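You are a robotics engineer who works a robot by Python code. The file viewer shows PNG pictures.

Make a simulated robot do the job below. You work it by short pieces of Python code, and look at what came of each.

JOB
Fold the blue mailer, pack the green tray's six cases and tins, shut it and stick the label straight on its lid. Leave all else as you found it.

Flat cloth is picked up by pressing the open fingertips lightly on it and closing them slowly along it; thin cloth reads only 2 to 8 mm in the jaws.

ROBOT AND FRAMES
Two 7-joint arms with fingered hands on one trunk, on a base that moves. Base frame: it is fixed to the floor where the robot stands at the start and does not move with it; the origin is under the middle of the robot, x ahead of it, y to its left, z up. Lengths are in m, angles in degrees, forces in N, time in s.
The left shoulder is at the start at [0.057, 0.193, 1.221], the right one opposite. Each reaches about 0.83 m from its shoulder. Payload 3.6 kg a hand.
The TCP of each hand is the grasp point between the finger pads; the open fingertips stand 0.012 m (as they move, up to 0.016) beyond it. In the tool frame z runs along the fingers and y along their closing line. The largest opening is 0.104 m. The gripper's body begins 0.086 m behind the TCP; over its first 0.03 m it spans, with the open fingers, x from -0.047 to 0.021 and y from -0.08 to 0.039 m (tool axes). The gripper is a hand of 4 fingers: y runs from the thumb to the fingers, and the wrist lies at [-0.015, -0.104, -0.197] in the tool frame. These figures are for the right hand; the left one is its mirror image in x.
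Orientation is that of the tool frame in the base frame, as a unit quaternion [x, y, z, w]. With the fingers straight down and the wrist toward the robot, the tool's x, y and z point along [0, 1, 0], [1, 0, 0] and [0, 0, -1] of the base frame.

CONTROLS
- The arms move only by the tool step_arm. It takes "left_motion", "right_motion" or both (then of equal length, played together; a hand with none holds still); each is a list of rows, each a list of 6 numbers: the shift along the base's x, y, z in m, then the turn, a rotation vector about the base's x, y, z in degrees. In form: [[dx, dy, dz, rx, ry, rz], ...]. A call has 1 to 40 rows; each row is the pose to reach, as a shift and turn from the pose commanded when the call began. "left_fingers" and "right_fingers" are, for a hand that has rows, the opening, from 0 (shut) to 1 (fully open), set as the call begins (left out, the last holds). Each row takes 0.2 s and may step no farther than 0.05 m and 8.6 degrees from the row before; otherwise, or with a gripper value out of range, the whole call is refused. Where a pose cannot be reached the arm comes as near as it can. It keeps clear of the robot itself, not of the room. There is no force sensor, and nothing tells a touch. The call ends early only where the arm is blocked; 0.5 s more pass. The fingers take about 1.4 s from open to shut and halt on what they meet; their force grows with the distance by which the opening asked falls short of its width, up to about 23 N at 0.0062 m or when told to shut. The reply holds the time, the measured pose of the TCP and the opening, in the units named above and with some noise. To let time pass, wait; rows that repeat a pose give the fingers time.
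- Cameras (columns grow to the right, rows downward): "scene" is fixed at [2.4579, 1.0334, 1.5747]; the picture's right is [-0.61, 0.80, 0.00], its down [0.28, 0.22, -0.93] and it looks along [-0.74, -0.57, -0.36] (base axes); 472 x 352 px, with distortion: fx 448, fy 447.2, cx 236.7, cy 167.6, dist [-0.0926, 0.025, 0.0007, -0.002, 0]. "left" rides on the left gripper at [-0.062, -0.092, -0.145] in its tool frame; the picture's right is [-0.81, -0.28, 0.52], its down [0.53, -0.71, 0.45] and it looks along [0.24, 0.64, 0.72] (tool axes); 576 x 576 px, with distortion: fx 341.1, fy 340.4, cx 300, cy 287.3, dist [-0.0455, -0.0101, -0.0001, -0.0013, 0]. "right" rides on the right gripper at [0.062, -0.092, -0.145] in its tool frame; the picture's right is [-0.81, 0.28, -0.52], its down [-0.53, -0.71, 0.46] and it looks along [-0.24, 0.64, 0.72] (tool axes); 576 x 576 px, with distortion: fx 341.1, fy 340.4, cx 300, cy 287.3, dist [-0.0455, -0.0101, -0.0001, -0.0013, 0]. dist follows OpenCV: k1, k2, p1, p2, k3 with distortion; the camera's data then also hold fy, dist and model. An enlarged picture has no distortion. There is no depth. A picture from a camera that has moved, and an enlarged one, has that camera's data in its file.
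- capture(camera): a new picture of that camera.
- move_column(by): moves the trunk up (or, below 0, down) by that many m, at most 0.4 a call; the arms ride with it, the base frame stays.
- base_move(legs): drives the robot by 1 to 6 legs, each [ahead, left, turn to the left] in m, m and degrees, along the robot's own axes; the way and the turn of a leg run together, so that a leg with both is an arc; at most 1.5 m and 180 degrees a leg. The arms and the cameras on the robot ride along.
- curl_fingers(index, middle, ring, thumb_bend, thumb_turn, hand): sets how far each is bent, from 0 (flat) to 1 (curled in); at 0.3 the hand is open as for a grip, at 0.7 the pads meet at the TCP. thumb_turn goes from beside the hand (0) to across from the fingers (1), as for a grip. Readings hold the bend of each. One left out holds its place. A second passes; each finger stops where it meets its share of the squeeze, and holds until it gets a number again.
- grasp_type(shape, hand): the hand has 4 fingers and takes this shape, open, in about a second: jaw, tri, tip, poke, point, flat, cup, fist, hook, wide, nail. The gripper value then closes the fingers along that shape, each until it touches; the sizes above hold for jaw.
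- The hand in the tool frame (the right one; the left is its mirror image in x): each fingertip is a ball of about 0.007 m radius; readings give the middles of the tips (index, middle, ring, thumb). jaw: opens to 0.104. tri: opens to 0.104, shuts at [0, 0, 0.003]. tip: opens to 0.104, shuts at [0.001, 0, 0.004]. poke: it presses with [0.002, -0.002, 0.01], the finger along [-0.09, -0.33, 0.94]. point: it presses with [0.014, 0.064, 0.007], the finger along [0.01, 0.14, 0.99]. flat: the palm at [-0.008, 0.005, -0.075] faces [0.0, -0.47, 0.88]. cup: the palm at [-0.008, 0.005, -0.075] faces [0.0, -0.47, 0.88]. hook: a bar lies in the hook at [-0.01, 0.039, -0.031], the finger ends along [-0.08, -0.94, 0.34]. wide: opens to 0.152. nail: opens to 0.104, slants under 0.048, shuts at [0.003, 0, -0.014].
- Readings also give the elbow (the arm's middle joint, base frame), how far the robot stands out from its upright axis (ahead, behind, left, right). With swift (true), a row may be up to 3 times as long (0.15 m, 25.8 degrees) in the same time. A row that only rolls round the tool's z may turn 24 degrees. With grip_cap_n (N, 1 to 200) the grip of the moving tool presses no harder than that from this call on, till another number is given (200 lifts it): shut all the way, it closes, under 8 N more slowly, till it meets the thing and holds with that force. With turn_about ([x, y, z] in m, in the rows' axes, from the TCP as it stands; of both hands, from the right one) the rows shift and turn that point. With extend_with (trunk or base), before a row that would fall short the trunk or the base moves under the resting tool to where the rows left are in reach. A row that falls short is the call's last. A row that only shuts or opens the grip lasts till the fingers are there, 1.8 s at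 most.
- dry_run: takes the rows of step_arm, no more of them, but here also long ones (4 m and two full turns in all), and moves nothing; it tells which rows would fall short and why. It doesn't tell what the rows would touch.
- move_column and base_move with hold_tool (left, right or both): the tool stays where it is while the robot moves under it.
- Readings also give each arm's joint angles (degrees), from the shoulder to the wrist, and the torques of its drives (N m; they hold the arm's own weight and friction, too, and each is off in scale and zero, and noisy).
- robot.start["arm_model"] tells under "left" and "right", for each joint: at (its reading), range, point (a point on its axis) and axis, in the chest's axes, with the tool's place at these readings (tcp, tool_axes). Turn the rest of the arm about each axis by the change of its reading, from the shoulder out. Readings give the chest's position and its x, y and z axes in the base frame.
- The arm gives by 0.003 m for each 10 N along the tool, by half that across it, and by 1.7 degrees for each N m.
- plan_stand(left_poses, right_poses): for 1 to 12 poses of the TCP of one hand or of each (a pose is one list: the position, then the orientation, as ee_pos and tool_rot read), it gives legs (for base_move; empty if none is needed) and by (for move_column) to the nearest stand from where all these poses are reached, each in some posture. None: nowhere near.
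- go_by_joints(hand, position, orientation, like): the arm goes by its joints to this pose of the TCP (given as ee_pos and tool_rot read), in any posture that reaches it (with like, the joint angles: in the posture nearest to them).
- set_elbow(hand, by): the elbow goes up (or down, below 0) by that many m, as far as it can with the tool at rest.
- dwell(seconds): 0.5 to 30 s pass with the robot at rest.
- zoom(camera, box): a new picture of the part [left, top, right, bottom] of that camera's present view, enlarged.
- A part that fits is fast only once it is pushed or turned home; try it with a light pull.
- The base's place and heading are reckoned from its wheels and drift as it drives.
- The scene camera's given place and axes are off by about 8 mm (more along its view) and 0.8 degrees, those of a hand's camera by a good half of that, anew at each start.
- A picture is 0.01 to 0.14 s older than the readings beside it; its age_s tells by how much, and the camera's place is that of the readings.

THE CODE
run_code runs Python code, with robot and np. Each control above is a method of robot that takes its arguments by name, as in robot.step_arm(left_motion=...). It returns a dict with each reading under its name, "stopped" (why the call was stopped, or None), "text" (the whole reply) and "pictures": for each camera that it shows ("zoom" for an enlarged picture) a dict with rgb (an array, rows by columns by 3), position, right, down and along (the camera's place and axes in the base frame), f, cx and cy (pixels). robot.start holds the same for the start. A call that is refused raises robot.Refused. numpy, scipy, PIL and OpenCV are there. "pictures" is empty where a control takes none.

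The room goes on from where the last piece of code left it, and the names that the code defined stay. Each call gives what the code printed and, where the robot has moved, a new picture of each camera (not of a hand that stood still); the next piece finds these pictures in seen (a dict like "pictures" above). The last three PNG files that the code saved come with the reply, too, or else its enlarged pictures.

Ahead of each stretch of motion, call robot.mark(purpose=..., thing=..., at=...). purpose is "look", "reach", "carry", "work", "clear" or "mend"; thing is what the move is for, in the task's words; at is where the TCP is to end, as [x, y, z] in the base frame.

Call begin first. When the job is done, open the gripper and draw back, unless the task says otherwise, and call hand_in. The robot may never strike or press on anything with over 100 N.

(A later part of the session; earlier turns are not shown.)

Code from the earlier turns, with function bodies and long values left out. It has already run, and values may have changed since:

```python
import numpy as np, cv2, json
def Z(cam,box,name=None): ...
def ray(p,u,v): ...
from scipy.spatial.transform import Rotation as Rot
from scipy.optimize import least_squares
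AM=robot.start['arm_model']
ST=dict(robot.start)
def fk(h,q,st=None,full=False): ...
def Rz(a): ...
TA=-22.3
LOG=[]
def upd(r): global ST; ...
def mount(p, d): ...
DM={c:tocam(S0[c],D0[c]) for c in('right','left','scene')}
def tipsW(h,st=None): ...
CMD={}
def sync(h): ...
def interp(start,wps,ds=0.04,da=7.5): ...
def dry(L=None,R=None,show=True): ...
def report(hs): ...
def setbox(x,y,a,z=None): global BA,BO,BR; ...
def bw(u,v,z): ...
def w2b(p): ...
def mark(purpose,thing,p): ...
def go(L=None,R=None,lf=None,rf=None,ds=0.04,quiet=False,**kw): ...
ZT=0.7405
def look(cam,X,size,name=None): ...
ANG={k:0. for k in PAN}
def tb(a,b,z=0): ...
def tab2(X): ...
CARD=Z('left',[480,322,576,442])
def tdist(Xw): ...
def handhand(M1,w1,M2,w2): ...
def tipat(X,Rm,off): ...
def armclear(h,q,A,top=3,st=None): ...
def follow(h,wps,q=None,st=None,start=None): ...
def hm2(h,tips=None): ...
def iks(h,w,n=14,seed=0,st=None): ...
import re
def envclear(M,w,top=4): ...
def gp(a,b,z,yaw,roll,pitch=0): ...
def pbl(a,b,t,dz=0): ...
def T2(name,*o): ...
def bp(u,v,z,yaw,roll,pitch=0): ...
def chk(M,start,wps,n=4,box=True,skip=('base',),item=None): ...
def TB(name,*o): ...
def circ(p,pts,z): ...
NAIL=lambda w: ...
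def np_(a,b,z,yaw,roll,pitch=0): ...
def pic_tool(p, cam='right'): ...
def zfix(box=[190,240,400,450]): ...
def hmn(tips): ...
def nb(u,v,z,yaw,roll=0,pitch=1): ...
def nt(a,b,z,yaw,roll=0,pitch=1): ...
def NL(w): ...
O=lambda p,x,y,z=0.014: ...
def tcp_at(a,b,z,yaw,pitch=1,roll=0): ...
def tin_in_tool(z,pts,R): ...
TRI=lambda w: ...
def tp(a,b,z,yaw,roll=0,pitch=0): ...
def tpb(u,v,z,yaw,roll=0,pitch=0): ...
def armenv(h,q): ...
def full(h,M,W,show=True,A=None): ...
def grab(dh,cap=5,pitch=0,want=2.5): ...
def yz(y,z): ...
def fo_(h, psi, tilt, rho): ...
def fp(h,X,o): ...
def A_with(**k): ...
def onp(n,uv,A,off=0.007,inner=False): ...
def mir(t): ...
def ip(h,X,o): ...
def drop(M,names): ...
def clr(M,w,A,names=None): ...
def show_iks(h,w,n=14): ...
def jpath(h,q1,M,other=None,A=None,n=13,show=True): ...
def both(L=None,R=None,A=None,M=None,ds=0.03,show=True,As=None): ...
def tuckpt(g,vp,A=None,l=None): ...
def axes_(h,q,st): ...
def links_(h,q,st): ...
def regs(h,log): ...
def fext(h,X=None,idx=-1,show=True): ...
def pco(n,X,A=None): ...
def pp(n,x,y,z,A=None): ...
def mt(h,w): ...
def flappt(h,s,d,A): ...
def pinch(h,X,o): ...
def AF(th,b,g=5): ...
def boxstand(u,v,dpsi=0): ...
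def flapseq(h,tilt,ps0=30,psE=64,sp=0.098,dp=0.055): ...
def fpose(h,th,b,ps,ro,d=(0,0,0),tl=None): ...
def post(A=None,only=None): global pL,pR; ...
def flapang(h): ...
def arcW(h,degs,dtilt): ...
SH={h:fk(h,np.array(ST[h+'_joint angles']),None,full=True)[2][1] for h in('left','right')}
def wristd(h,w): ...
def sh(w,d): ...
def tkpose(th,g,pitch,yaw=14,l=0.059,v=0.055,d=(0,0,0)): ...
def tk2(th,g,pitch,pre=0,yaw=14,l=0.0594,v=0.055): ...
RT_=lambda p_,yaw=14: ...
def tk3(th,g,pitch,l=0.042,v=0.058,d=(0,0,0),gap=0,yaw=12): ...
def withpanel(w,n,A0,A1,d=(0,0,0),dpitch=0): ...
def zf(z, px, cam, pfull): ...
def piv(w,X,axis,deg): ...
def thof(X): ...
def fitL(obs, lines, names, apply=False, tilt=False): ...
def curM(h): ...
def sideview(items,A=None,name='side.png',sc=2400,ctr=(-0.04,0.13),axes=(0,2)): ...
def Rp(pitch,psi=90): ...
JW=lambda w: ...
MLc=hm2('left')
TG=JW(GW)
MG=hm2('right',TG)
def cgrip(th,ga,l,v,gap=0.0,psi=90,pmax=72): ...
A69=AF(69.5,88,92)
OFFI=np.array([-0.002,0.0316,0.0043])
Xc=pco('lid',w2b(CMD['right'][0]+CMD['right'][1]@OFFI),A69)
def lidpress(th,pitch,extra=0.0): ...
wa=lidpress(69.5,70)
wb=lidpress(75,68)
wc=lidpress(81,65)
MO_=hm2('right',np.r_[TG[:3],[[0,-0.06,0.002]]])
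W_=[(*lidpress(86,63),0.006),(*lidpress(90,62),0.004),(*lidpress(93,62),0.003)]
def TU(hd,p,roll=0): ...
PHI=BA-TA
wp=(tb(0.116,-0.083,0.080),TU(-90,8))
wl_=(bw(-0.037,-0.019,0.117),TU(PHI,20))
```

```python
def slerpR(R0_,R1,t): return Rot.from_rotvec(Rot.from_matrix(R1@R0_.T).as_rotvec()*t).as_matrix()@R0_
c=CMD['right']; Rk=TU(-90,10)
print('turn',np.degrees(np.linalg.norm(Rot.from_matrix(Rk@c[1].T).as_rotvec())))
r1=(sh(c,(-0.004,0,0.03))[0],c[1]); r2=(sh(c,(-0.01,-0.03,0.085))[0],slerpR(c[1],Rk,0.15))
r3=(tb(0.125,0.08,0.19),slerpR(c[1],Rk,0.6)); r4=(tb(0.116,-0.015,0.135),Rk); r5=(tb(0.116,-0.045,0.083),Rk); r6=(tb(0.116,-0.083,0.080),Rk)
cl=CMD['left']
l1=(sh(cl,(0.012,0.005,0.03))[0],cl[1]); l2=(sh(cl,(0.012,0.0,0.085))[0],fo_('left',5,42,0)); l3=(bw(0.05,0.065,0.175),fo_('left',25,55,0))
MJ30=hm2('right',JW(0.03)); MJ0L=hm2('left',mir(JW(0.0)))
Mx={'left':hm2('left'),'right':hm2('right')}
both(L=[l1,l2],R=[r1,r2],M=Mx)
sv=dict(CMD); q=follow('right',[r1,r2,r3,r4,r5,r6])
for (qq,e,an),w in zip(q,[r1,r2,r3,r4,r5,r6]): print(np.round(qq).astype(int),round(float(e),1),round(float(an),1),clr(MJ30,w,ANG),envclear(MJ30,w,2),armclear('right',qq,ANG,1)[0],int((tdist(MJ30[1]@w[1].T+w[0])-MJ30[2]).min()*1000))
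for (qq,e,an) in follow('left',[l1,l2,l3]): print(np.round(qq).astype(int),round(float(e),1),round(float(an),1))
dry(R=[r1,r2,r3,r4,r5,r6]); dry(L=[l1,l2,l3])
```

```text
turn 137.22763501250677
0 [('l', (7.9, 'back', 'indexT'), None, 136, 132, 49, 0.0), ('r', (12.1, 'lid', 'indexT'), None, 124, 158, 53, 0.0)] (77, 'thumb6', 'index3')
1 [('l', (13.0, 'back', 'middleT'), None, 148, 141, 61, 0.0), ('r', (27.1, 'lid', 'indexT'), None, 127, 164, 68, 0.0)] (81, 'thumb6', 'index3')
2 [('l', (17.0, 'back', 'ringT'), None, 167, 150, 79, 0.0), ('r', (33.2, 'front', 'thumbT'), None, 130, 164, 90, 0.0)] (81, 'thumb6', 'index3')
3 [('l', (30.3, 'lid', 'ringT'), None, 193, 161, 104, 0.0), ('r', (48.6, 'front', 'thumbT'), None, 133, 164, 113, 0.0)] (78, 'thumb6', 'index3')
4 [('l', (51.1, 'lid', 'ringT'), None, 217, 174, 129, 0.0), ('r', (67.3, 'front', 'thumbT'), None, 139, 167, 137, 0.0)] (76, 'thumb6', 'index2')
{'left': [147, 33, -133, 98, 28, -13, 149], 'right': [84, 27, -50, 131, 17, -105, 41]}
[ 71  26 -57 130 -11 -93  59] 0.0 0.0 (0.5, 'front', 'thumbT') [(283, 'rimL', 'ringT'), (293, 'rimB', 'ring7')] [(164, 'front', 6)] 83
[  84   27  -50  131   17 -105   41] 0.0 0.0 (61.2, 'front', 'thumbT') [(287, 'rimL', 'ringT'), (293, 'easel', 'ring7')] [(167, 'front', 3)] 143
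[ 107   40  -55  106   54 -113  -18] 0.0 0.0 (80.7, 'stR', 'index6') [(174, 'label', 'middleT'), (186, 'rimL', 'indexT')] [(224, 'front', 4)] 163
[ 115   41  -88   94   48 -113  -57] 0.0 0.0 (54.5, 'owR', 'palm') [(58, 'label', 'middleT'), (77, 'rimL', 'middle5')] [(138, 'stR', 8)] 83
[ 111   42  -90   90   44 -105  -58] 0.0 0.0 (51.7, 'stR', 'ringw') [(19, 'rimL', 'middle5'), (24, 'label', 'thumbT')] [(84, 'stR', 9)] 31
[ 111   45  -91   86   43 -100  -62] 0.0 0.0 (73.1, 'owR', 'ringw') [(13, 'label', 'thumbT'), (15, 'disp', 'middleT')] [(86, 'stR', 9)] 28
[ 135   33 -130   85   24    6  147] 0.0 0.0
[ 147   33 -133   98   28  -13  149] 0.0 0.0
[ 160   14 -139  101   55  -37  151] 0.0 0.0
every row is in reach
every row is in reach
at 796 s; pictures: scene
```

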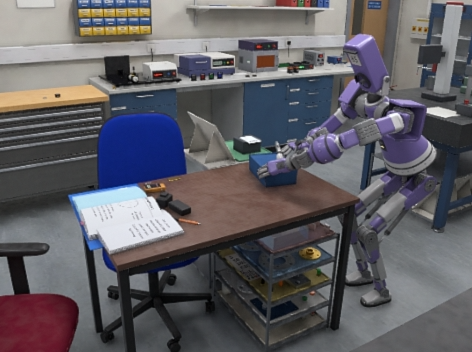

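```python
r1=(sh(c,(-0.003,0,0.022))[0],c[1]); l1=(sh(cl,(0.012,0.003,0.012))[0],cl[1])
mark('clear','mailer',r1[0]+[0,0,0.08])
r=go(L=[(*l1,0.01)],R=[(*r1,0.012)],quiet=True)
if not r.get('stopped'):
    r=upd(robot.move_column(by=0.08)); print(r['stopped'],[l for l in r['text'].split('\n') if not re.match(r'^(time|left_|right_|trunk travel|robot x|stands out|chest |left joints allow|right joints allow)',l)])
    sync('left'); sync('right'); report(['left','right'])
post(AF(90,88,82)); pS=look('scene',bw(0,0,0.08),110,'sc.png')
```

```text
None []
left t 797.9 box [0.0507 0.088  0.163 ] err mm [0. 0. 0.] deg [0. 0. 0.] open 0.1378 bend [0.3, 0.3, 0.3, 0.34, 0.1]
   q [130.4, 28.5, -134.9, 79.6, 44.6, 10.3, 129.8] tau [15.76, 0.04, 6.14, -2.25, 0.0, 0.32, 0.03]
   tips [[-0.0063, 0.0584, 0.0031], [0.0119, 0.0591, 0.0038], [0.028, 0.0605, -0.0006], [-0.1042, -0.0328, -0.0675]]
right t 797.9 box [-0.0647  0.0381  0.1746] err mm [0. 0. 0.] deg [0. 0. 0.] open 0.0747 bend [0.53, 0.53, 0.51, 0.33, 1.0]
   q [45.1, 4.6, -33.3, 127.2, -21.6, -81.2, 28.9] tau [10.55, -2.43, 1.24, 5.1, -0.52, 0.9, 0.05]
   tips [[0.0057, 0.0292, 0.0045], [-0.0104, 0.0292, 0.0034], [-0.0264, 0.0325, 0.0], [-0.0046, -0.0604, 0.0001]]
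at 798 s; pictures: scene, right, left, ovR.png, ovL.png, sc.png
```

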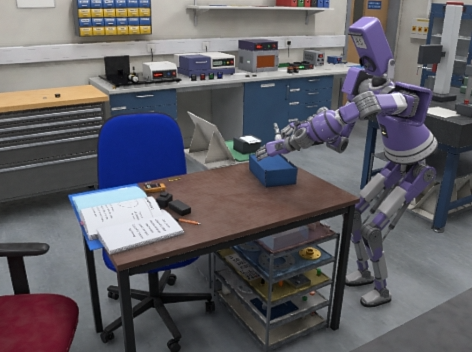

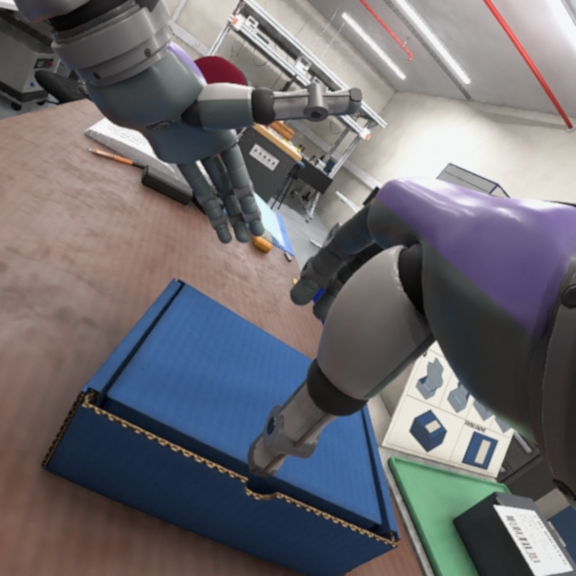

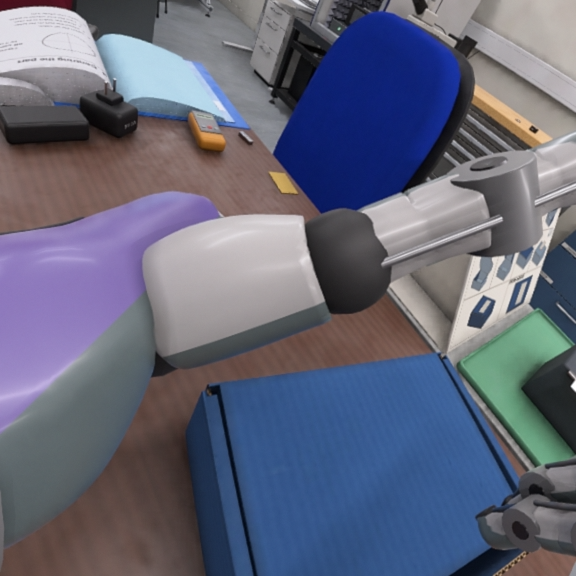

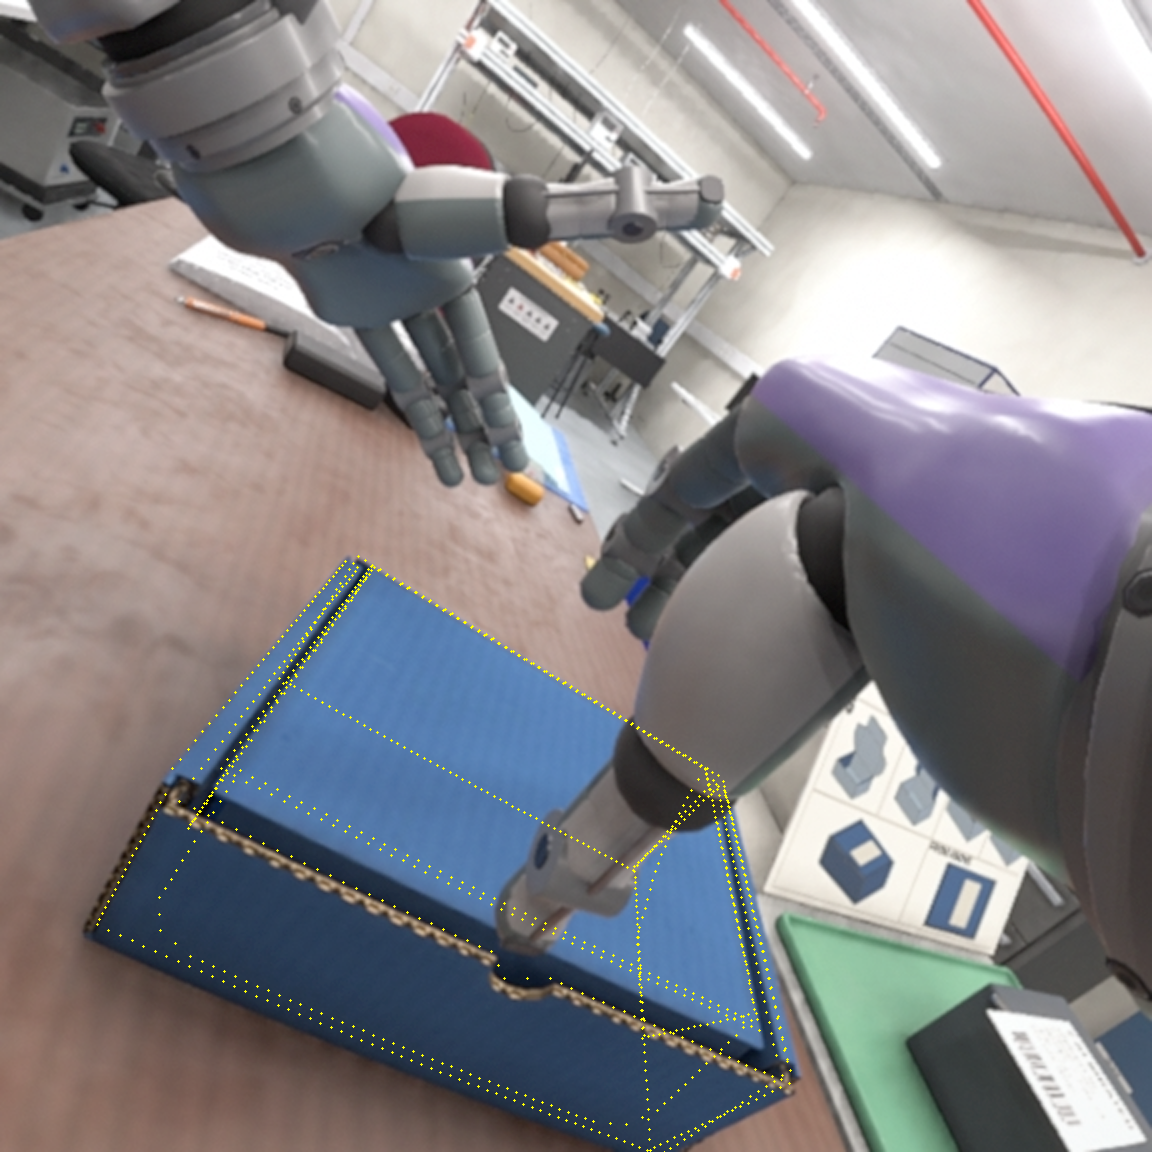

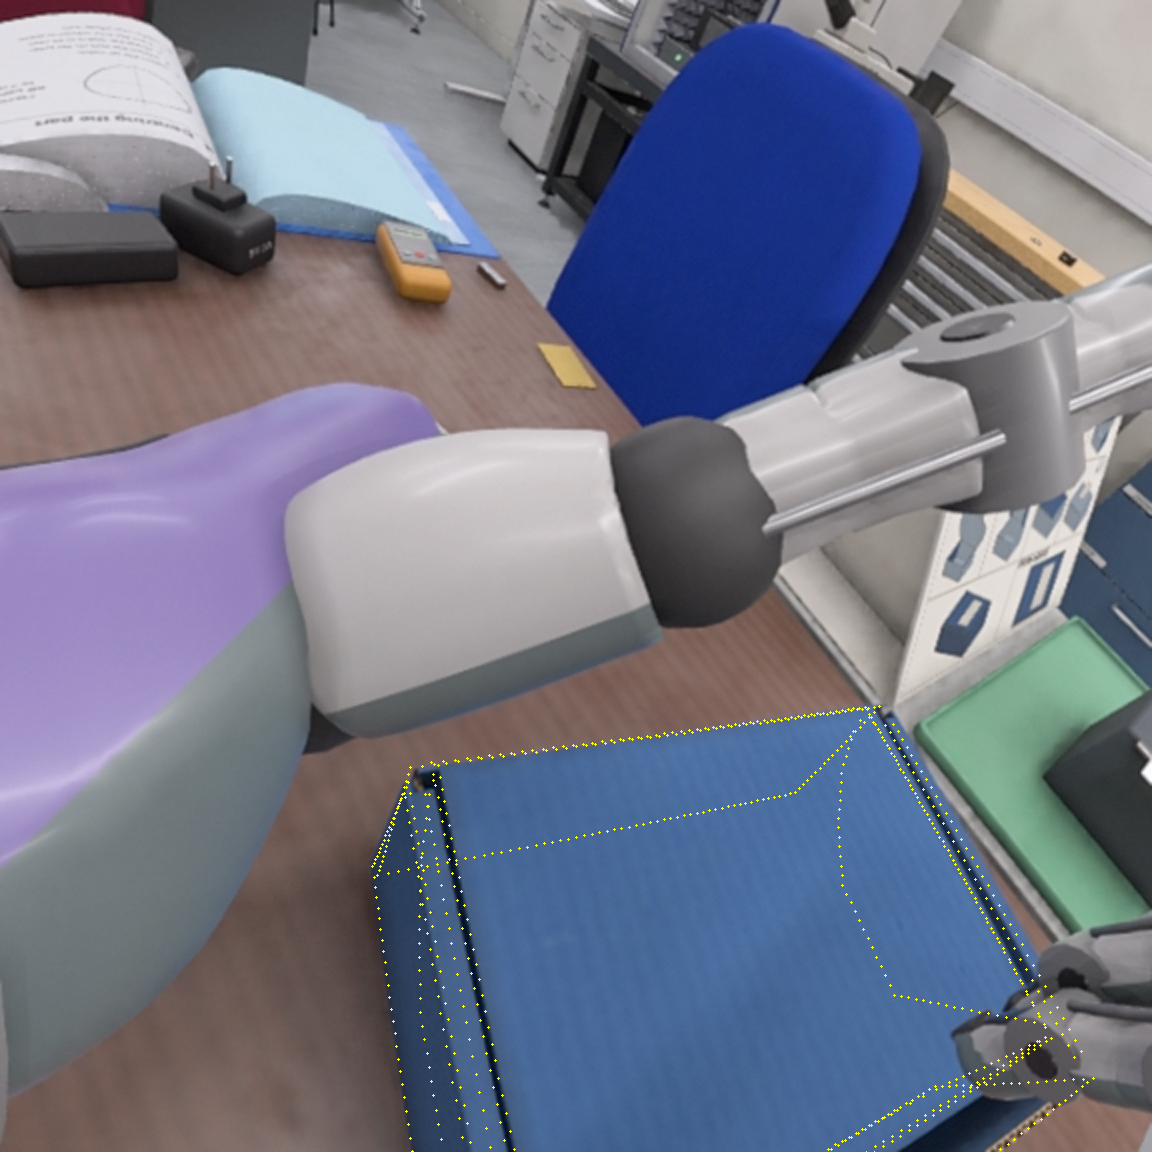

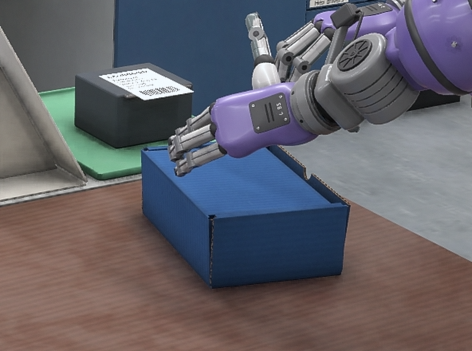

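```python
zc=Z('right',[376,390,526,490],'z1.png'); zl=Z('right',[446,476,576,576],'z2.png'); zs=look('scene',tb(0.116,-0.12,0.07),44,'z3.png')
print(CARD if len(str(CARD))<1500 else type(CARD))
```

```text
{'position': array([0.8399, 0.5007, 0.9791]), 'right': array([-0.6102, -0.5588,  0.5616]), 'down': array([-0.6604, -0.0328, -0.7502]), 'along': array([ 0.4376, -0.8287, -0.349 ]), 'f': 1524.0, 'cx': -775.2, 'cy': -158.1, 'age_s': 0.039, 'rgb': array([[[ 13,  34, 118],
        [ 13,  34, 118],
        [ 14,  35, 119],
        ...,
        [233, 228, 234],
        [213, 207, 212],
        [194, 188, 190]],

       [[ 13,  34, 116],
        [ 15,  36, 119],
        [ 13,  34, 118],
        ...,
        [233, 229, 234],
        [234, 229, 233],
        [236, 231, 235]],

       [[ 14,  35, 117],
        [ 13,  34, 117],
        [ 13,  34, 117],
        ...,
        [232, 228, 233],
        [233, 228, 234],
        [234, 230, 235]],

       ...,

       [[ 76, 110, 159],
        [ 77, 111, 161],
        [ 77, 110, 161],
        ...,
        [ 54,  70,  93],
        [ 52,  69,  91],
        [ 52,  68,  91]],

       [[ 75, 109, 157],
        [ 77, 110, 159],
        [ 77, 110, 159],
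        ...,
        [ 53,  69,  92],
        [ 52,  68,  90],
        [ 53,  69,  92]],

       [[ 75, 108, 155],
        [ 75, 109, 156],
        [ 76, 108, 157],
        ...,
        [ 53,  69,  92],
        [ 54,  70,  92],
        [ 53,  69,  92]]], shape=(576, 576, 3), dtype=uint8)}
at 798 s; pictures: z1.png, z2.png, z3.png
```

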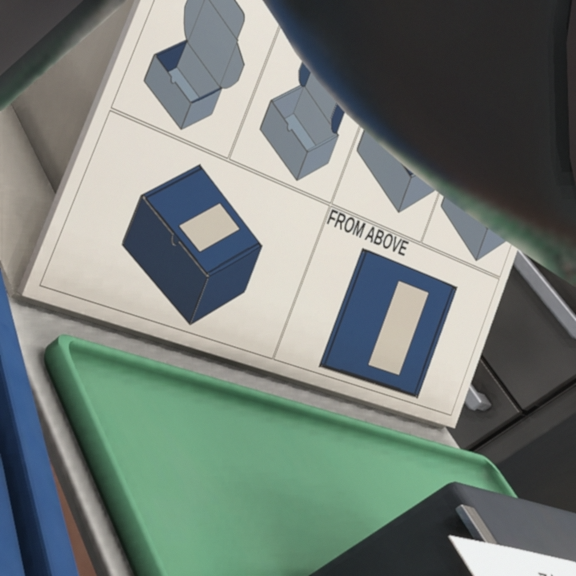

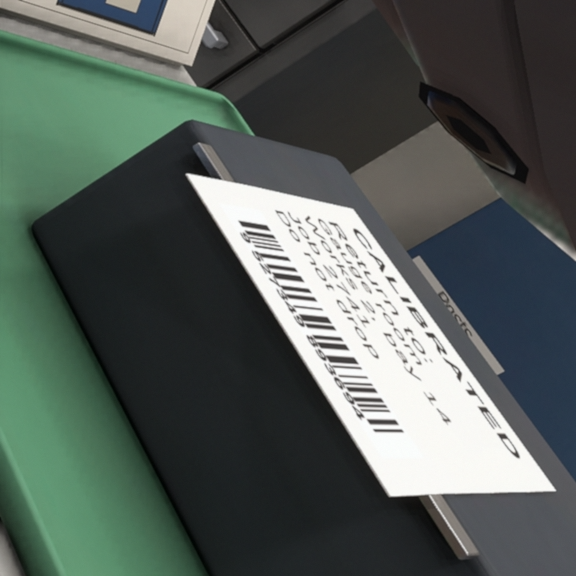

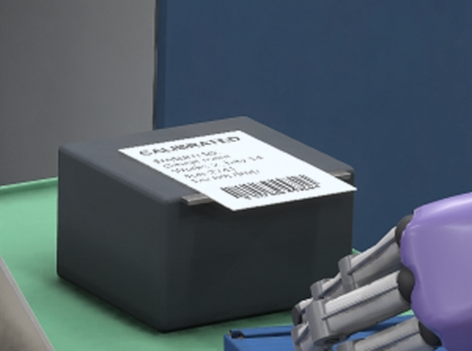

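```python
Hh=cv2.getPerspectiveTransform(np.float32([(362,249),(457,287),(417,397),(320,366)]),np.float32([(0.0785,0.118),(0.0785,-0.118),(-0.0785,-0.118),(-0.0785,0.118)]))
print(np.round(cv2.perspectiveTransform(np.float32([[(400,280),(429,291),(395,377),(368,367)]]),Hh)[0],4))
Hh=cv2.getPerspectiveTransform(np.float32([(200,165),(262,244),(208,275),(141,196)]),np.float32([(0.0785,0.118),(0.0785,-0.118),(-0.0785,-0.118),(-0.0785,0.118)]))
print(np.round(cv2.perspectiveTransform(np.float32([[(220,204),(238,229),(199,252),(181,230)]]),Hh)[0],4))
def tri_(obs):
    A_=np.zeros((3,3)); b_=np.zeros(3); rs=[]
    for p,c,px in obs:
        o,d=ray(mount(p,DM[c]),*px); d=d/np.linalg.norm(d); Pm=np.eye(3)-np.outer(d,d); A_+=Pm; b_+=Pm@o; rs.append((o,Pm))
    X=np.linalg.solve(A_,b_); return X,[round(float(np.linalg.norm(Pm@(X-o)))*1000,1) for o,Pm in rs]
for a,b in(((186,174),(233,210)),((389,496),(357,189)),((556,490),(227,121)),((353,208),(120,150))):
    X,e=tri_([(zl,'right',a),(zs,'scene',b)]); o,d=ray(mount(zl,DM['right']),*a); Y=o+d*(ZT+0.080-o[2])/d[2]
    print(np.round(tab2(X),4),e,np.round(tab2(Y),4))
zA=Z('right',[60,360,160,440],'z1.png'); zB=Z('right',[330,480,430,576],'z2.png'); zC=Z('left',[180,330,470,420],'z3.png')
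```

```text
[[ 0.0595  0.0147]
 [ 0.0599 -0.0577]
 [-0.0621 -0.0514]
 [-0.0607  0.016 ]]
[[ 0.0575  0.0171]
 [ 0.0539 -0.0562]
 [-0.0587 -0.0585]
 [-0.0578  0.0076]]
[ 0.1519 -0.0695  0.08  ] [1.5, 1.5] [ 0.1529 -0.0734  0.08  ]
[ 0.0764 -0.0695  0.0802] [1.4, 1.4] [ 0.0769 -0.074   0.08  ]
[ 0.0789 -0.1942  0.0808] [1.4, 1.4] [ 0.0789 -0.1921  0.08  ]
[ 0.1534 -0.1818  0.0815] [1.5, 1.5] [ 0.1555 -0.1915  0.08  ]
at 798 s; pictures: z1.png, z2.png, z3.png
```

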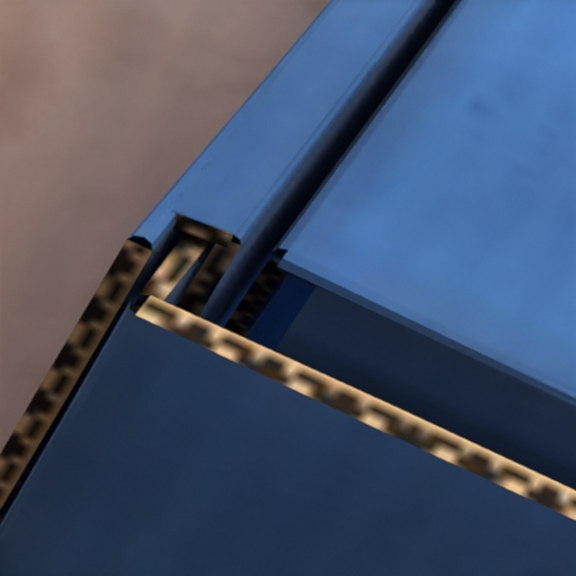

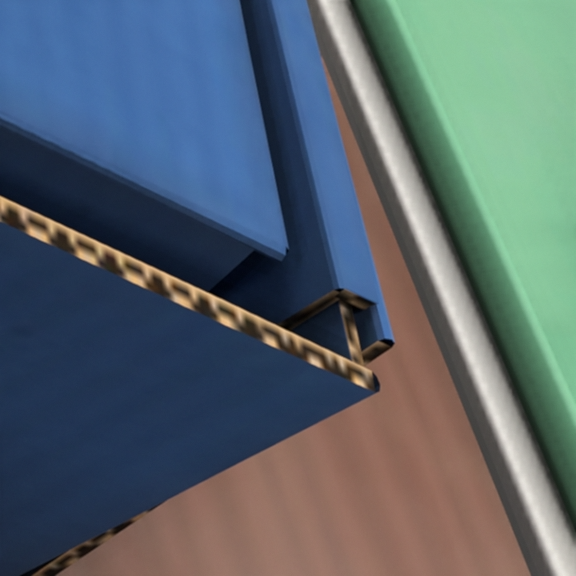

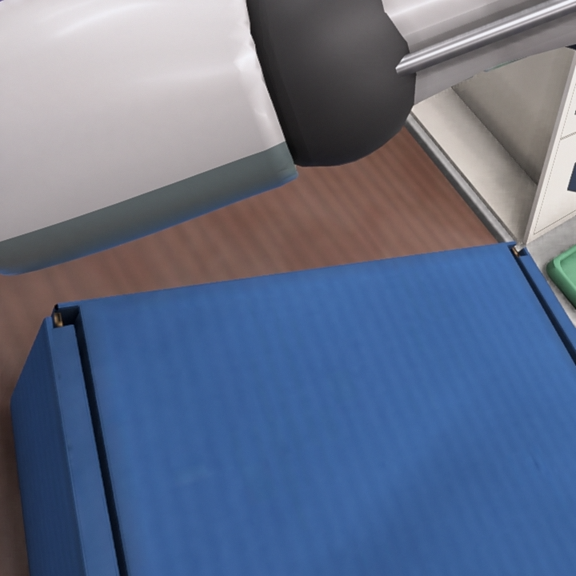

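```python
ANG.update(AF(92,88,82))
for h in('left','right'):
    P_=fk(h,np.array(ST[h+'_joint angles']),None,full=True)[2]; SH[h]=P_[1]; print(h,'shoulder',np.round(tab2(P_[1]),3),np.round(w2b(P_[1]),3))
c=CMD['right']; Rk=TU(-90,10)
r2=(tb(0.135,0.17,0.185),slerpR(c[1],Rk,0.3)); r3=(tb(0.122,0.06,0.175),slerpR(c[1],Rk,0.7)); r4=(tb(0.115,-0.025,0.12),Rk); r5=(tb(0.115,-0.05,0.083),Rk); r6=(tb(0.115,-0.083,0.080),Rk)
RS_=[r2,r3,r4,r5,r6]
for (qq,e,an),w in zip(follow('right',RS_),RS_): print(np.round(qq).astype(int),round(float(e),1),round(float(an),1),clr(MJ30,w,ANG),envclear(MJ30,w,2),armclear('right',qq,ANG,1)[0],int((tdist(MJ30[1]@w[1].T+w[0])-MJ30[2]).min()*1000))
cl=CMD['left']; RLp=fo_('left',40,65,90)
l2=(bw(0.05,0.085,0.175),slerpR(cl[1],RLp,0.5)); l3=(bw(0.05,0.055,0.17),RLp); l4=(bw(0.05,-0.015,0.095),RLp)
for (qq,e,an) in follow('left',[l2,l3,l4]): print(np.round(qq).astype(int),round(float(e),1),round(float(an),1))
both(L=[l2,l3],R=[r2,r3,r4],M={'left':hm2('left'),'right':hm2('right')})
# carry
c1=(tb(0.115,-0.06,0.12),TU(-90,10)); c2=(tb(0.115,0.02,0.16),TU(-80,10)); c3=(bw(-0.04,-0.10,0.16),TU(-45,14)); c4=(bw(-0.037,-0.019,0.15),TU(PHI,18)); c5=(bw(-0.037,-0.019,0.117),TU(PHI,20))
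q6=follow('right',RS_)[-1][0]
MJ0=hm2('right',JW(0))
for (qq,e,an),w in zip(follow('right',[c1,c2,c3,c4,c5],q=q6,start=r6),[c1,c2,c3,c4,c5]): print(np.round(qq).astype(int),round(float(e),1),round(float(an),1),clr(MJ0,w,ANG),handhand(MJ0L,l3,MJ0,w),handhand(MJ0L,l4,MJ0,w))
dry(R=RS_+[c1,c2,c3,c4,c5]); dry(L=[l2,l3,l4])
```

```text
left shoulder [-0.225  0.617  0.406] [-0.513  0.276  0.406]
right shoulder [-0.321  0.244  0.406] [-0.521 -0.109  0.406]
[  63   19  -24  122   15 -105   -4] 0.0 0.0 (92.1, 'front', 'thumbT') [(241, 'easel', 'ring7'), (242, 'rimL', 'ringT')] [(200, 'front', 3)] 172
[  86   34  -49   99   35 -113  -36] 0.0 0.0 (64.1, 'stR', 'index5') [(148, 'label', 'middleT'), (160, 'rimL', 'indexT')] [(210, 'front', 5)] 142
[  89   36  -69   84   27 -109  -66] 0.0 0.0 (54.6, 'owR', 'palm') [(42, 'label', 'middleT'), (60, 'rimL', 'middle5')] [(122, 'stR', 9)] 68
[  86   36  -70   78   25 -102  -67] 0.0 0.0 (54.4, 'stR', 'ringw') [(19, 'rimL', 'middle5'), (21, 'label', 'thumbT')] [(85, 'stR', 9)] 31
[ 87  38 -70  75  25 -97 -70] 0.0 0.0 (73.3, 'owR', 'ringw') [(13, 'label', 'thumbT'), (15, 'disp', 'middleT')] [(86, 'stR', 9)] 28
[ 132   30 -129   84   29    4  110] 0.0 0.0
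[ 129   28 -123   87   11   -4   92] 0.0 0.0
[ 114   17 -116   74    6   -8   91] 0.0 0.0
0 [('l', (54.8, 'lid', 'ringT'), None, 218, 190, 132, 0.0), ('r', (69.3, 'front', 'thumbT'), None, 174, 212, 144, 0.0)] (78, 'thumb6', 'index3')
1 [('l', (59.2, 'lid', 'ringT'), None, 221, 192, 136, 0.0), ('r', (75.0, 'front', 'thumbT'), None, 174, 209, 151, 0.0)] (78, 'thumbT', 'index2')
2 [('l', (63.5, 'lid', 'ringT'), None, 224, 193, 141, 0.0), ('r', (81.0, 'front', 'thumbT'), None, 173, 205, 157, 0.0)] (79, 'thumbT', 'index2')
3 [('l', (67.8, 'lid', 'ringT'), None, 227, 195, 145, 0.0), ('r', (87.2, 'front', 'thumbT'), None, 174, 202, 164, 0.0)] (83, 'thumbT', 'index1')
4 [('l', (72.0, 'lid', 'ringT'), None, 230, 196, 149, 0.0), ('r', (93.2, 'lid', 'indexT'), None, 175, 200, 172, 0.0)] (87, 'thumbT', 'index1')
5 [('l', (76.1, 'lid', 'ringT'), None, 233, 197, 153, 0.0), ('r', (92.0, 'lid', 'indexT'), None, 178, 200, 171, 0.0)] (92, 'thumbT', 'palm')
6 [('l', (80.2, 'lid', 'ringT'), None, 235, 199, 158, 0.0), ('r', (87.8, 'lid', 'indexT'), None, 182, 199, 167, 0.0)] (95, 'thumbT', 'palm')
7 [('l', (84.2, 'lid', 'ringT'), None, 238, 200, 162, 0.0), ('r', (81.6, 'stR', 'indexT'), None, 186, 198, 163, 0.0)] (98, 'thumbT', 'palm')
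8 [('l', (88.1, 'lid', 'ringT'), None, 240, 201, 166, 0.0), ('r', (74.7, 'stR', 'indexT'), None, 191, 199, 159, 0.0)] (104, 'thumbT', 'palm')
9 [('l', (92.0, 'lid', 'ringT'), None, 243, 202, 170, 0.0), ('r', (69.9, 'stR', 'indexT'), None, 195, 199, 155, 0.0)] (111, 'thumbT', 'palm')
10 [('l', (94.1, 'lid', 'ringT'), None, 243, 201, 172, 0.0), ('r', (66.4, 'stR', 'index7'), None, 186, 202, 151, 0.0)] (116, 'thumbT', 'palm')
11 [('l', (95.9, 'lid', 'middleT'), None, 244, 199, 175, 0.0), ('r', (63.4, 'stR', 'index7'), None, 175, 207, 147, 0.0)] (116, 'thumbT', 'ringw')
12 [('l', (97.0, 'lid', 'middleT'), None, 244, 197, 177, 0.0), ('r', (61.6, 'stR', 'index6'), None, 162, 209, 142, 0.0)] (115, 'thumbT', 'ringw')
13 [('l', (98.0, 'lid', 'middleT'), None, 245, 195, 179, 0.0), ('r', (60.7, 'stR', 'index5'), None, 149, 210, 138, 0.0)] (115, 'thumbT', 'ringw')
14 [('l', (98.8, 'lid', 'middleT'), None, 245, 194, 181, 0.0), ('r', (54.1, 'stR', 'index4'), None, 131, 201, 126, 0.0)] (105, 'thumbT', 'wrist')
15 [('l', (99.5, 'lid', 'middleT'), None, 245, 192, 182, 0.0), ('r', (50.3, 'stR', 'index3'), None, 113, 189, 114, 0.0)] (96, 'thumbT', 'wrist')
16 [('l', (100.1, 'lid', 'middleT'), None, 245, 190, 182, 0.0), ('r', (49.6, 'stR', 'middle2'), None, 95, 176, 102, 0.0)] (87, 'thumbT', 'wrist')
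17 [('l', (100.6, 'lid', 'middleT'), None, 245, 188, 183, 0.0), ('r', (51.1, 'owR', 'ring2'), None, 77, 160, 89, 0.0)] (80, 'thumbT', 'wrist')
18 [('l', (101.0, 'lid', 'middleT'), None, 244, 186, 184, 0.0), ('r', (53.4, 'owR', 'palm'), None, 59, 142, 76, 0.0)] (75, 'thumbT', 'wrist')
19 [('l', (101.2, 'lid', 'middleT'), None, 244, 184, 184, 0.0), ('r', (54.6, 'owR', 'palm'), None, 41, 122, 64, 0.0)] (72, 'thumbT', 'wrist')
{'left': [129, 28, -123, 87, 11, -4, 92], 'right': [89, 36, -69, 84, 27, -109, -66]}
[  89   38  -69   82   27 -105  -69] 0.0 0.0 (86.4, 'owR', 'palm') (138, 'index2', 'wrist') (99, 'palm', 'wrist')
[  94   38  -75   98   32 -113  -65] 0.0 0.0 (51.7, 'stR', 'ring1') (117, 'palm', 'wrist') (87, 'cam', 'wrist')
[  96   35  -80  114   32 -103  -79] 0.0 0.0 (38.6, 'front', 'middle3') (86, 'cam', 'wrist') (53, 'cam', 'ringw')
[  97   37  -83  118   37  -85 -101] 0.0 0.0 (30.7, 'front', 'middle4') (85, 'thumb6', 'ringT') (26, 'cam', 'palm')
[  94   37  -84  115   35  -83 -102] 0.0 0.0 (0.8, 'front', 'ring4') (91, 'cam', 'wrist') (27, 'cam', 'palm')
right hand would fall short: row 9, 10 (row 9: the arm would meet the robot's body; short by 0.001 m and 4.0 degrees; another posture of the arm reaches the last pose; with extend_with the robot looks for a place from which the rows are in reach)
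every row is in reach
at 798 s; pictures: scene
```

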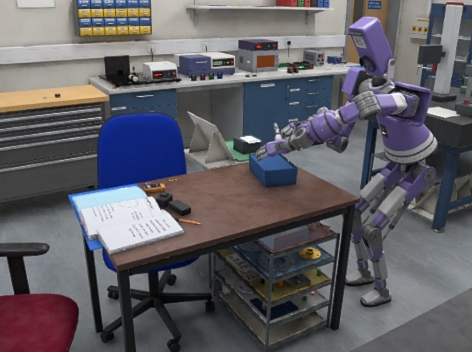

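```python
def labpath(dh,pl=20,zl_=0.117):
    Rg=lambda hd,p:TU(hd,p)@TU(-90,10).T@TU(-90+dh,10)
    Rk=Rg(-90,10)
    W=[(tb(0.135,0.17,0.185),slerpR(c[1],Rk,0.3)),(tb(0.122,0.06,0.175),slerpR(c[1],Rk,0.7)),(tb(0.115,-0.025,0.12),Rk),(tb(0.115,-0.05,0.083),Rk),(tb(0.115,-0.083,0.080),Rk),
       (tb(0.115,-0.06,0.12),Rk),(tb(0.115,0.02,0.16),Rg(-80,10)),(bw(-0.04,-0.10,0.16),Rg(-45,14)),(bw(-0.037,-0.05,0.155),Rg(-28,16)),(bw(-0.037,-0.019,0.15),Rg(PHI,18)),(bw(-0.037,-0.019,zl_),Rg(PHI,pl)),(bw(-0.075,-0.019,zl_+0.003),Rg(PHI,pl))]
    return W
for dh in(-30,-15,0,15,30):
    print(dh,end=' '); t=dry(R=labpath(dh),show=False); print(t[:260])
```

```text
-30 every row is in reach
-15 every row is in reach
0 right hand would fall short: row 10, 11, 12 (row 10: the arm would meet the robot's body; short by 0.0 m and 4.0 degrees; another posture of the arm reaches the last pose; with extend_with the robot looks for a place from which the rows are in reach)
15 every row is in reach
30 every row is in reach
at 798 s; pictures: scene
```

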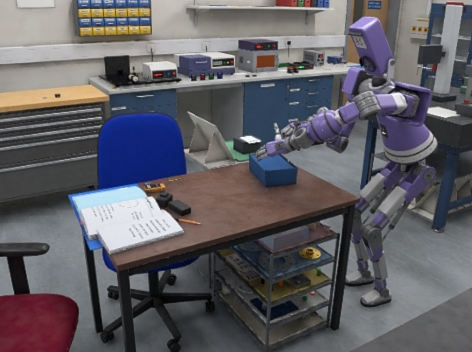

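```python
print(ST['left_shape'],ST['right_shape'])
DH=12; LP_=labpath(DH)
t=dry(R=LP_); t2=dry(L=[l2,l3],R=LP_[:3])
print([ (clr(MJ30,p,ANG)[0],envclear(MJ30,p,1)[0][0]) for p in interp(CMD['right'],LP_[:5],0.03)])
if t.startswith('every') and t2.startswith('every'):
    mark('reach','label',LP_[4][0])
    r=go(L=[l2,l3],R=LP_[:3],lf=0.0,rf=0.03/0.104,ds=0.035)
    pR=robot.capture(camera='right')['pictures']['right']; zl=look('right',tb(0.115,-0.11,0.08),300,'z1.png')
```

```text
fingers fingers
every row is in reach
every row is in reach
[(73.8, 299), (77.3, 287), (80.4, 275), (84.0, 264), (87.8, 254), (91.7, 241), (89.8, 231), (83.2, 221), (77.2, 208), (73.5, 196), (69.4, 185), (67.0, 174), (64.8, 163), (63.2, 151), (56.2, 133), (52.3, 115), (50.9, 97), (51.2, 78), (52.1, 60), (54.3, 42), (60.2, 27), (57.6, 19), (66.8, 13), (77.5, 13)]
left t 802.4 box [0.0492 0.0552 0.1714] err mm [-0.8  0.2  1.4] deg [ 0.1 -0.3  0. ] open 0.0003 bend [0.7, 0.93, 0.95, 0.7, 1.0]
   q [128.8, 28.1, -123.0, 86.9, 12.4, -4.5, 90.5] tau [14.9, 0.09, 6.75, -1.95, -0.04, 0.06, 0.06]
   tips [[-0.0016, 0.003, 0.0042], [0.0094, -0.0039, -0.048], [0.0256, -0.0074, -0.0557], [-0.0006, -0.0073, 0.0032]]
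right t 802.4 box [-0.0345 -0.2723  0.1199] err mm [ 0.3 -1.9 -0.1] deg [-0.2 -0.   0. ] open 0.031 bend [0.59, 0.59, 0.58, 0.57, 1.0]
   q [82.6, 40.3, -64.3, 94.4, 21.1, -105.3, -75.7] tau [15.17, 3.26, 6.35, 2.83, -0.7, -0.21, 0.0]
   tips [[0.0063, 0.0219, 0.0046], [-0.0105, 0.022, 0.0044], [-0.028, 0.0232, 0.0], [-0.0003, -0.0227, 0.0028]]
at 802 s; pictures: scene, right, left, z1.png
```

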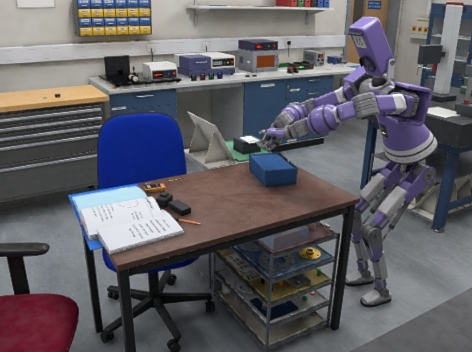

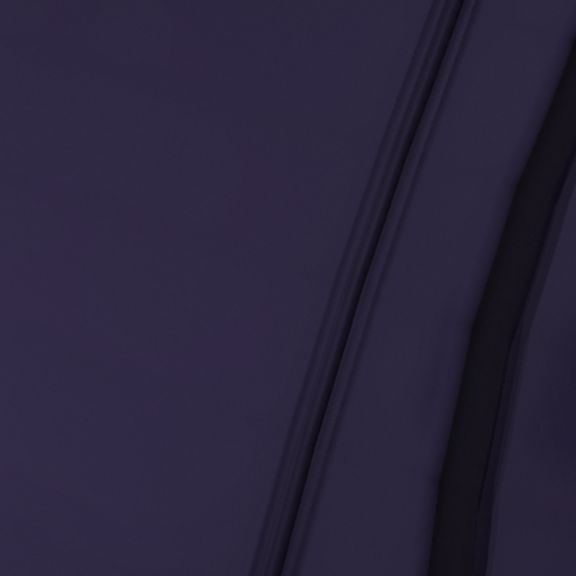

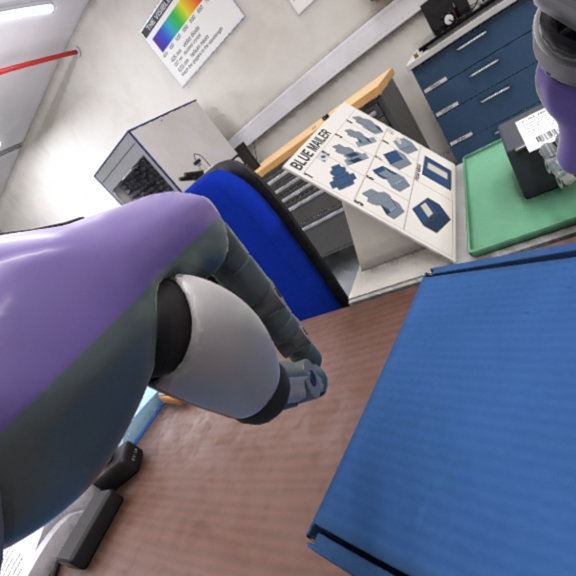

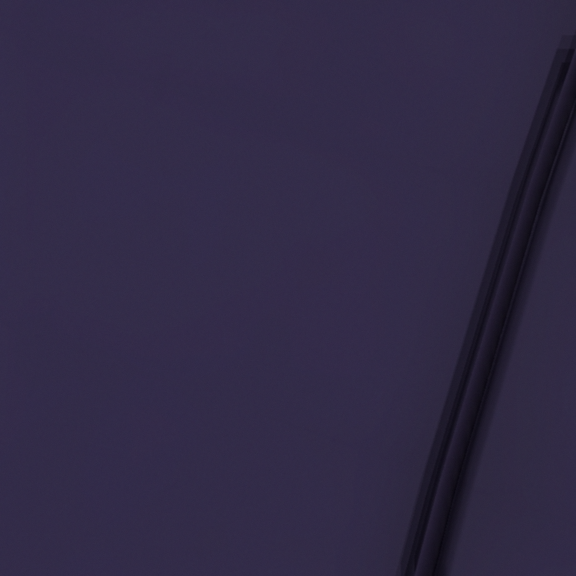

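```python
def camgap(h,q):
    p,R_,P_=fk(h,np.array(q,float),None,full=True); C=p+R_@np.array([0.062 if h=='right' else -0.062,-0.092,-0.145])
    e=P_[3]-P_[5]; L_=np.linalg.norm(e); e=e/L_; t=(C-P_[5])@e
    return round(float(t),3),round(float(np.linalg.norm(C-P_[5]-t*e)),3),np.round(R_.T@e,2)
print(camgap('right',ST['right_joint angles'])); fext('right')
for nm,qq in(('earlier',[86.4,18.4,-51.8,131.7,0.9,-109.1,54.1]),('pick',[87,38,-70,75,25,-97,-70]),('lay',[94,37,-84,115,35,-83,-102])): print(nm,camgap('right',qq))
pS=look('scene',bw(-0.1,-0.15,0.2),150,'sc.png')
print([ (round(l['time'],1),np.round(l['right_joint angles']).astype(int).tolist()) for l in LOG[-3:]])
```

```text
(0.087, 0.035, array([ 0.96, -0.06,  0.26]))
right F (box axes) [-0.5  0.7  0.5] +- [0.3 0.4 0.4] misfit [ 0.2 -1.3 -1.  -0.5 -0.2 -0.6 -2.2]
earlier (-0.037, 0.086, array([-0.79, -0.32,  0.53]))
pick (0.081, 0.047, array([ 0.95, -0.22,  0.21]))
lay (0.057, 0.075, array([ 0.94,  0.09, -0.32]))
[(796.4, [70, 27, -58, 129, -11, -91, 60]), (797.9, [45, 5, -33, 127, -22, -81, 29]), (802.4, [83, 40, -64, 94, 21, -105, -76])]
at 802 s; pictures: sc.png
```

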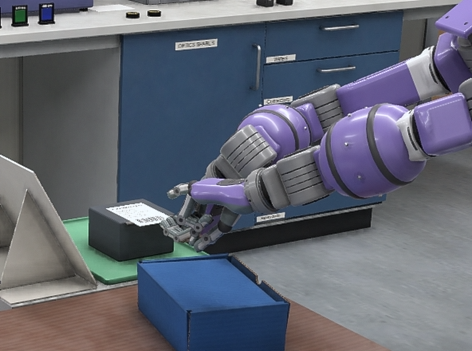

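```python
def swivel(h,q,w,dz):
    q=np.array(q,float); z0=fk(h,q,None,full=True)[2][3][2]; rg=np.array(AM[h]['range'])
    def g(x):
        p,R_,P_=fk(h,x,None,full=True); return np.r_[(p-w[0])*1000,Rot.from_matrix(R_@w[1].T).as_rotvec()*300,(P_[3][2]-z0-dz)*300,(x-q)*0.005]
    return least_squares(g,np.clip(q,rg[:,0]+2.1,rg[:,1]-2.1),bounds=(rg[:,0]+2,rg[:,1]-2)).x
for dh in(12,22,30):
    for p_ in(10,4):
        w=(tb(0.115,-0.083,0.080),TU(-90+dh,p_)); q=follow('right',[w])[-1][0]
        print(dh,p_,[(dz,np.round(swivel('right',q,w,dz)).astype(int).tolist(),camgap('right',swivel('right',q,w,dz))[1]) for dz in(0,0.05,0.1)])
print(np.round(tab2(np.array(ST['right_elbow'])),3),np.round(tab2(np.array(ST['left_elbow'])),3))
```

```text
12 10 [(0, [80, 43, -65, 85, 20, -93, -78], 0.053), (0.05, [96, 46, -89, 85, 33, -87, -67], 0.059), (0.1, [111, 44, -113, 85, 44, -80, -58], 0.069)]
12 4 [(0, [80, 42, -68, 85, 14, -94, -75], 0.052), (0.05, [95, 44, -92, 85, 27, -89, -64], 0.058), (0.1, [111, 41, -116, 85, 40, -82, -53], 0.069)]
22 10 [(0, [78, 49, -66, 93, 21, -87, -83], 0.062), (0.05, [95, 51, -90, 93, 30, -82, -72], 0.066), (0.1, [113, 49, -116, 93, 39, -75, -62], 0.074)]
22 4 [(0, [78, 48, -69, 93, 14, -87, -79], 0.061), (0.05, [95, 50, -94, 93, 24, -83, -67], 0.065), (0.1, [112, 47, -119, 93, 33, -77, -56], 0.073)]
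30 10 [(0, [77, 53, -66, 97, 21, -81, -87], 0.07), (0.05, [96, 56, -93, 97, 28, -76, -76], 0.073), (0.1, [115, 52, -119, 97, 35, -69, -65], 0.079)]
30 4 [(0, [76, 53, -69, 97, 13, -81, -82], 0.069), (0.05, [96, 54, -96, 97, 21, -77, -70], 0.072), (0.1, [114, 50, -122, 97, 28, -72, -58], 0.078)]
[-0.165  0.016  0.261] [0.083 0.664 0.437]
at 802 s; pictures: none, as the robot has not moved
```

```python
DH=28; Rk=TU(-90+DH,6); OFP=np.array([0,0,0.0035])
wpre=tipat(tb(0.113,-0.056,0.081),Rk,OFP); wpk=tipat(tb(0.115,-0.086,0.080),Rk,OFP)
print([ (clr(MJ30,p,ANG)[0],envclear(MJ30,p,1)[0]) for p in interp(CMD['right'],[wpre,wpk],0.02)])
if dry(R=[wpre,wpk]).startswith('every'):
    r=upd(robot.grasp_type(shape='jaw',hand='left'))
    mark('reach','label',wpk[0])
    r=go(R=[(*wpre,0.012)],L=[CMD['left']],lf=0.0)
    print(camgap('right',ST['right_joint angles']))
    pR=robot.capture(camera='right')['pictures']['right']; zl=look('right',tb(0.115,-0.10,0.08),260,'z1.png'); zL=look('left',tb(0.115,-0.09,0.08),100,'z2.png'); zs=look('scene',tb(0.116,-0.08,0.07),50,'z3.png')
```

```text
[(59.5, (29, 'label', 'indexT')), (64.5, (19, 'label', 'indexT')), (63.7, (14, 'rimL', 'middle4')), (72.8, (13, 'label', 'indexT')), (83.1, (11, 'disp', 'indexT'))]
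every row is in reach
left t 804.6 box [0.0492 0.0554 0.1712] err mm [-0.8  0.4  1.2] deg [ 0.  -0.2  0.1] open 0.0741 bend [0.33, 0.44, 0.45, 0.45, 0.99]
   q [128.8, 28.1, -123.0, 86.9, 12.4, -4.5, 90.5] tau [15.6, -0.59, 6.99, -1.79, -0.05, -0.08, 0.04]
   tips [[-0.0063, 0.0535, 0.004], [0.0118, 0.0415, 0.0038], [0.0269, 0.04, -0.0002], [-0.0005, -0.0388, 0.0029]]
right t 804.6 box [-0.0325 -0.2987  0.0811] err mm [-0.5 -0.2 -0.3] deg [-0.6  0.2  0.3] open 0.031 bend [0.59, 0.59, 0.58, 0.57, 1.0]
   q [76.5, 50.2, -69.2, 100.3, 14.4, -87.6, -81.1] tau [14.23, 4.82, 6.34, 2.71, -0.73, -0.16, -0.09]
   tips [[0.0063, 0.0219, 0.0046], [-0.0105, 0.022, 0.0044], [-0.028, 0.0232, 0.0], [-0.0003, -0.0227, 0.0028]]
(0.071, 0.061, array([ 0.98, -0.19, -0.03]))
at 808 s; pictures: scene, right, left, z1.png, z2.png, z3.png
```

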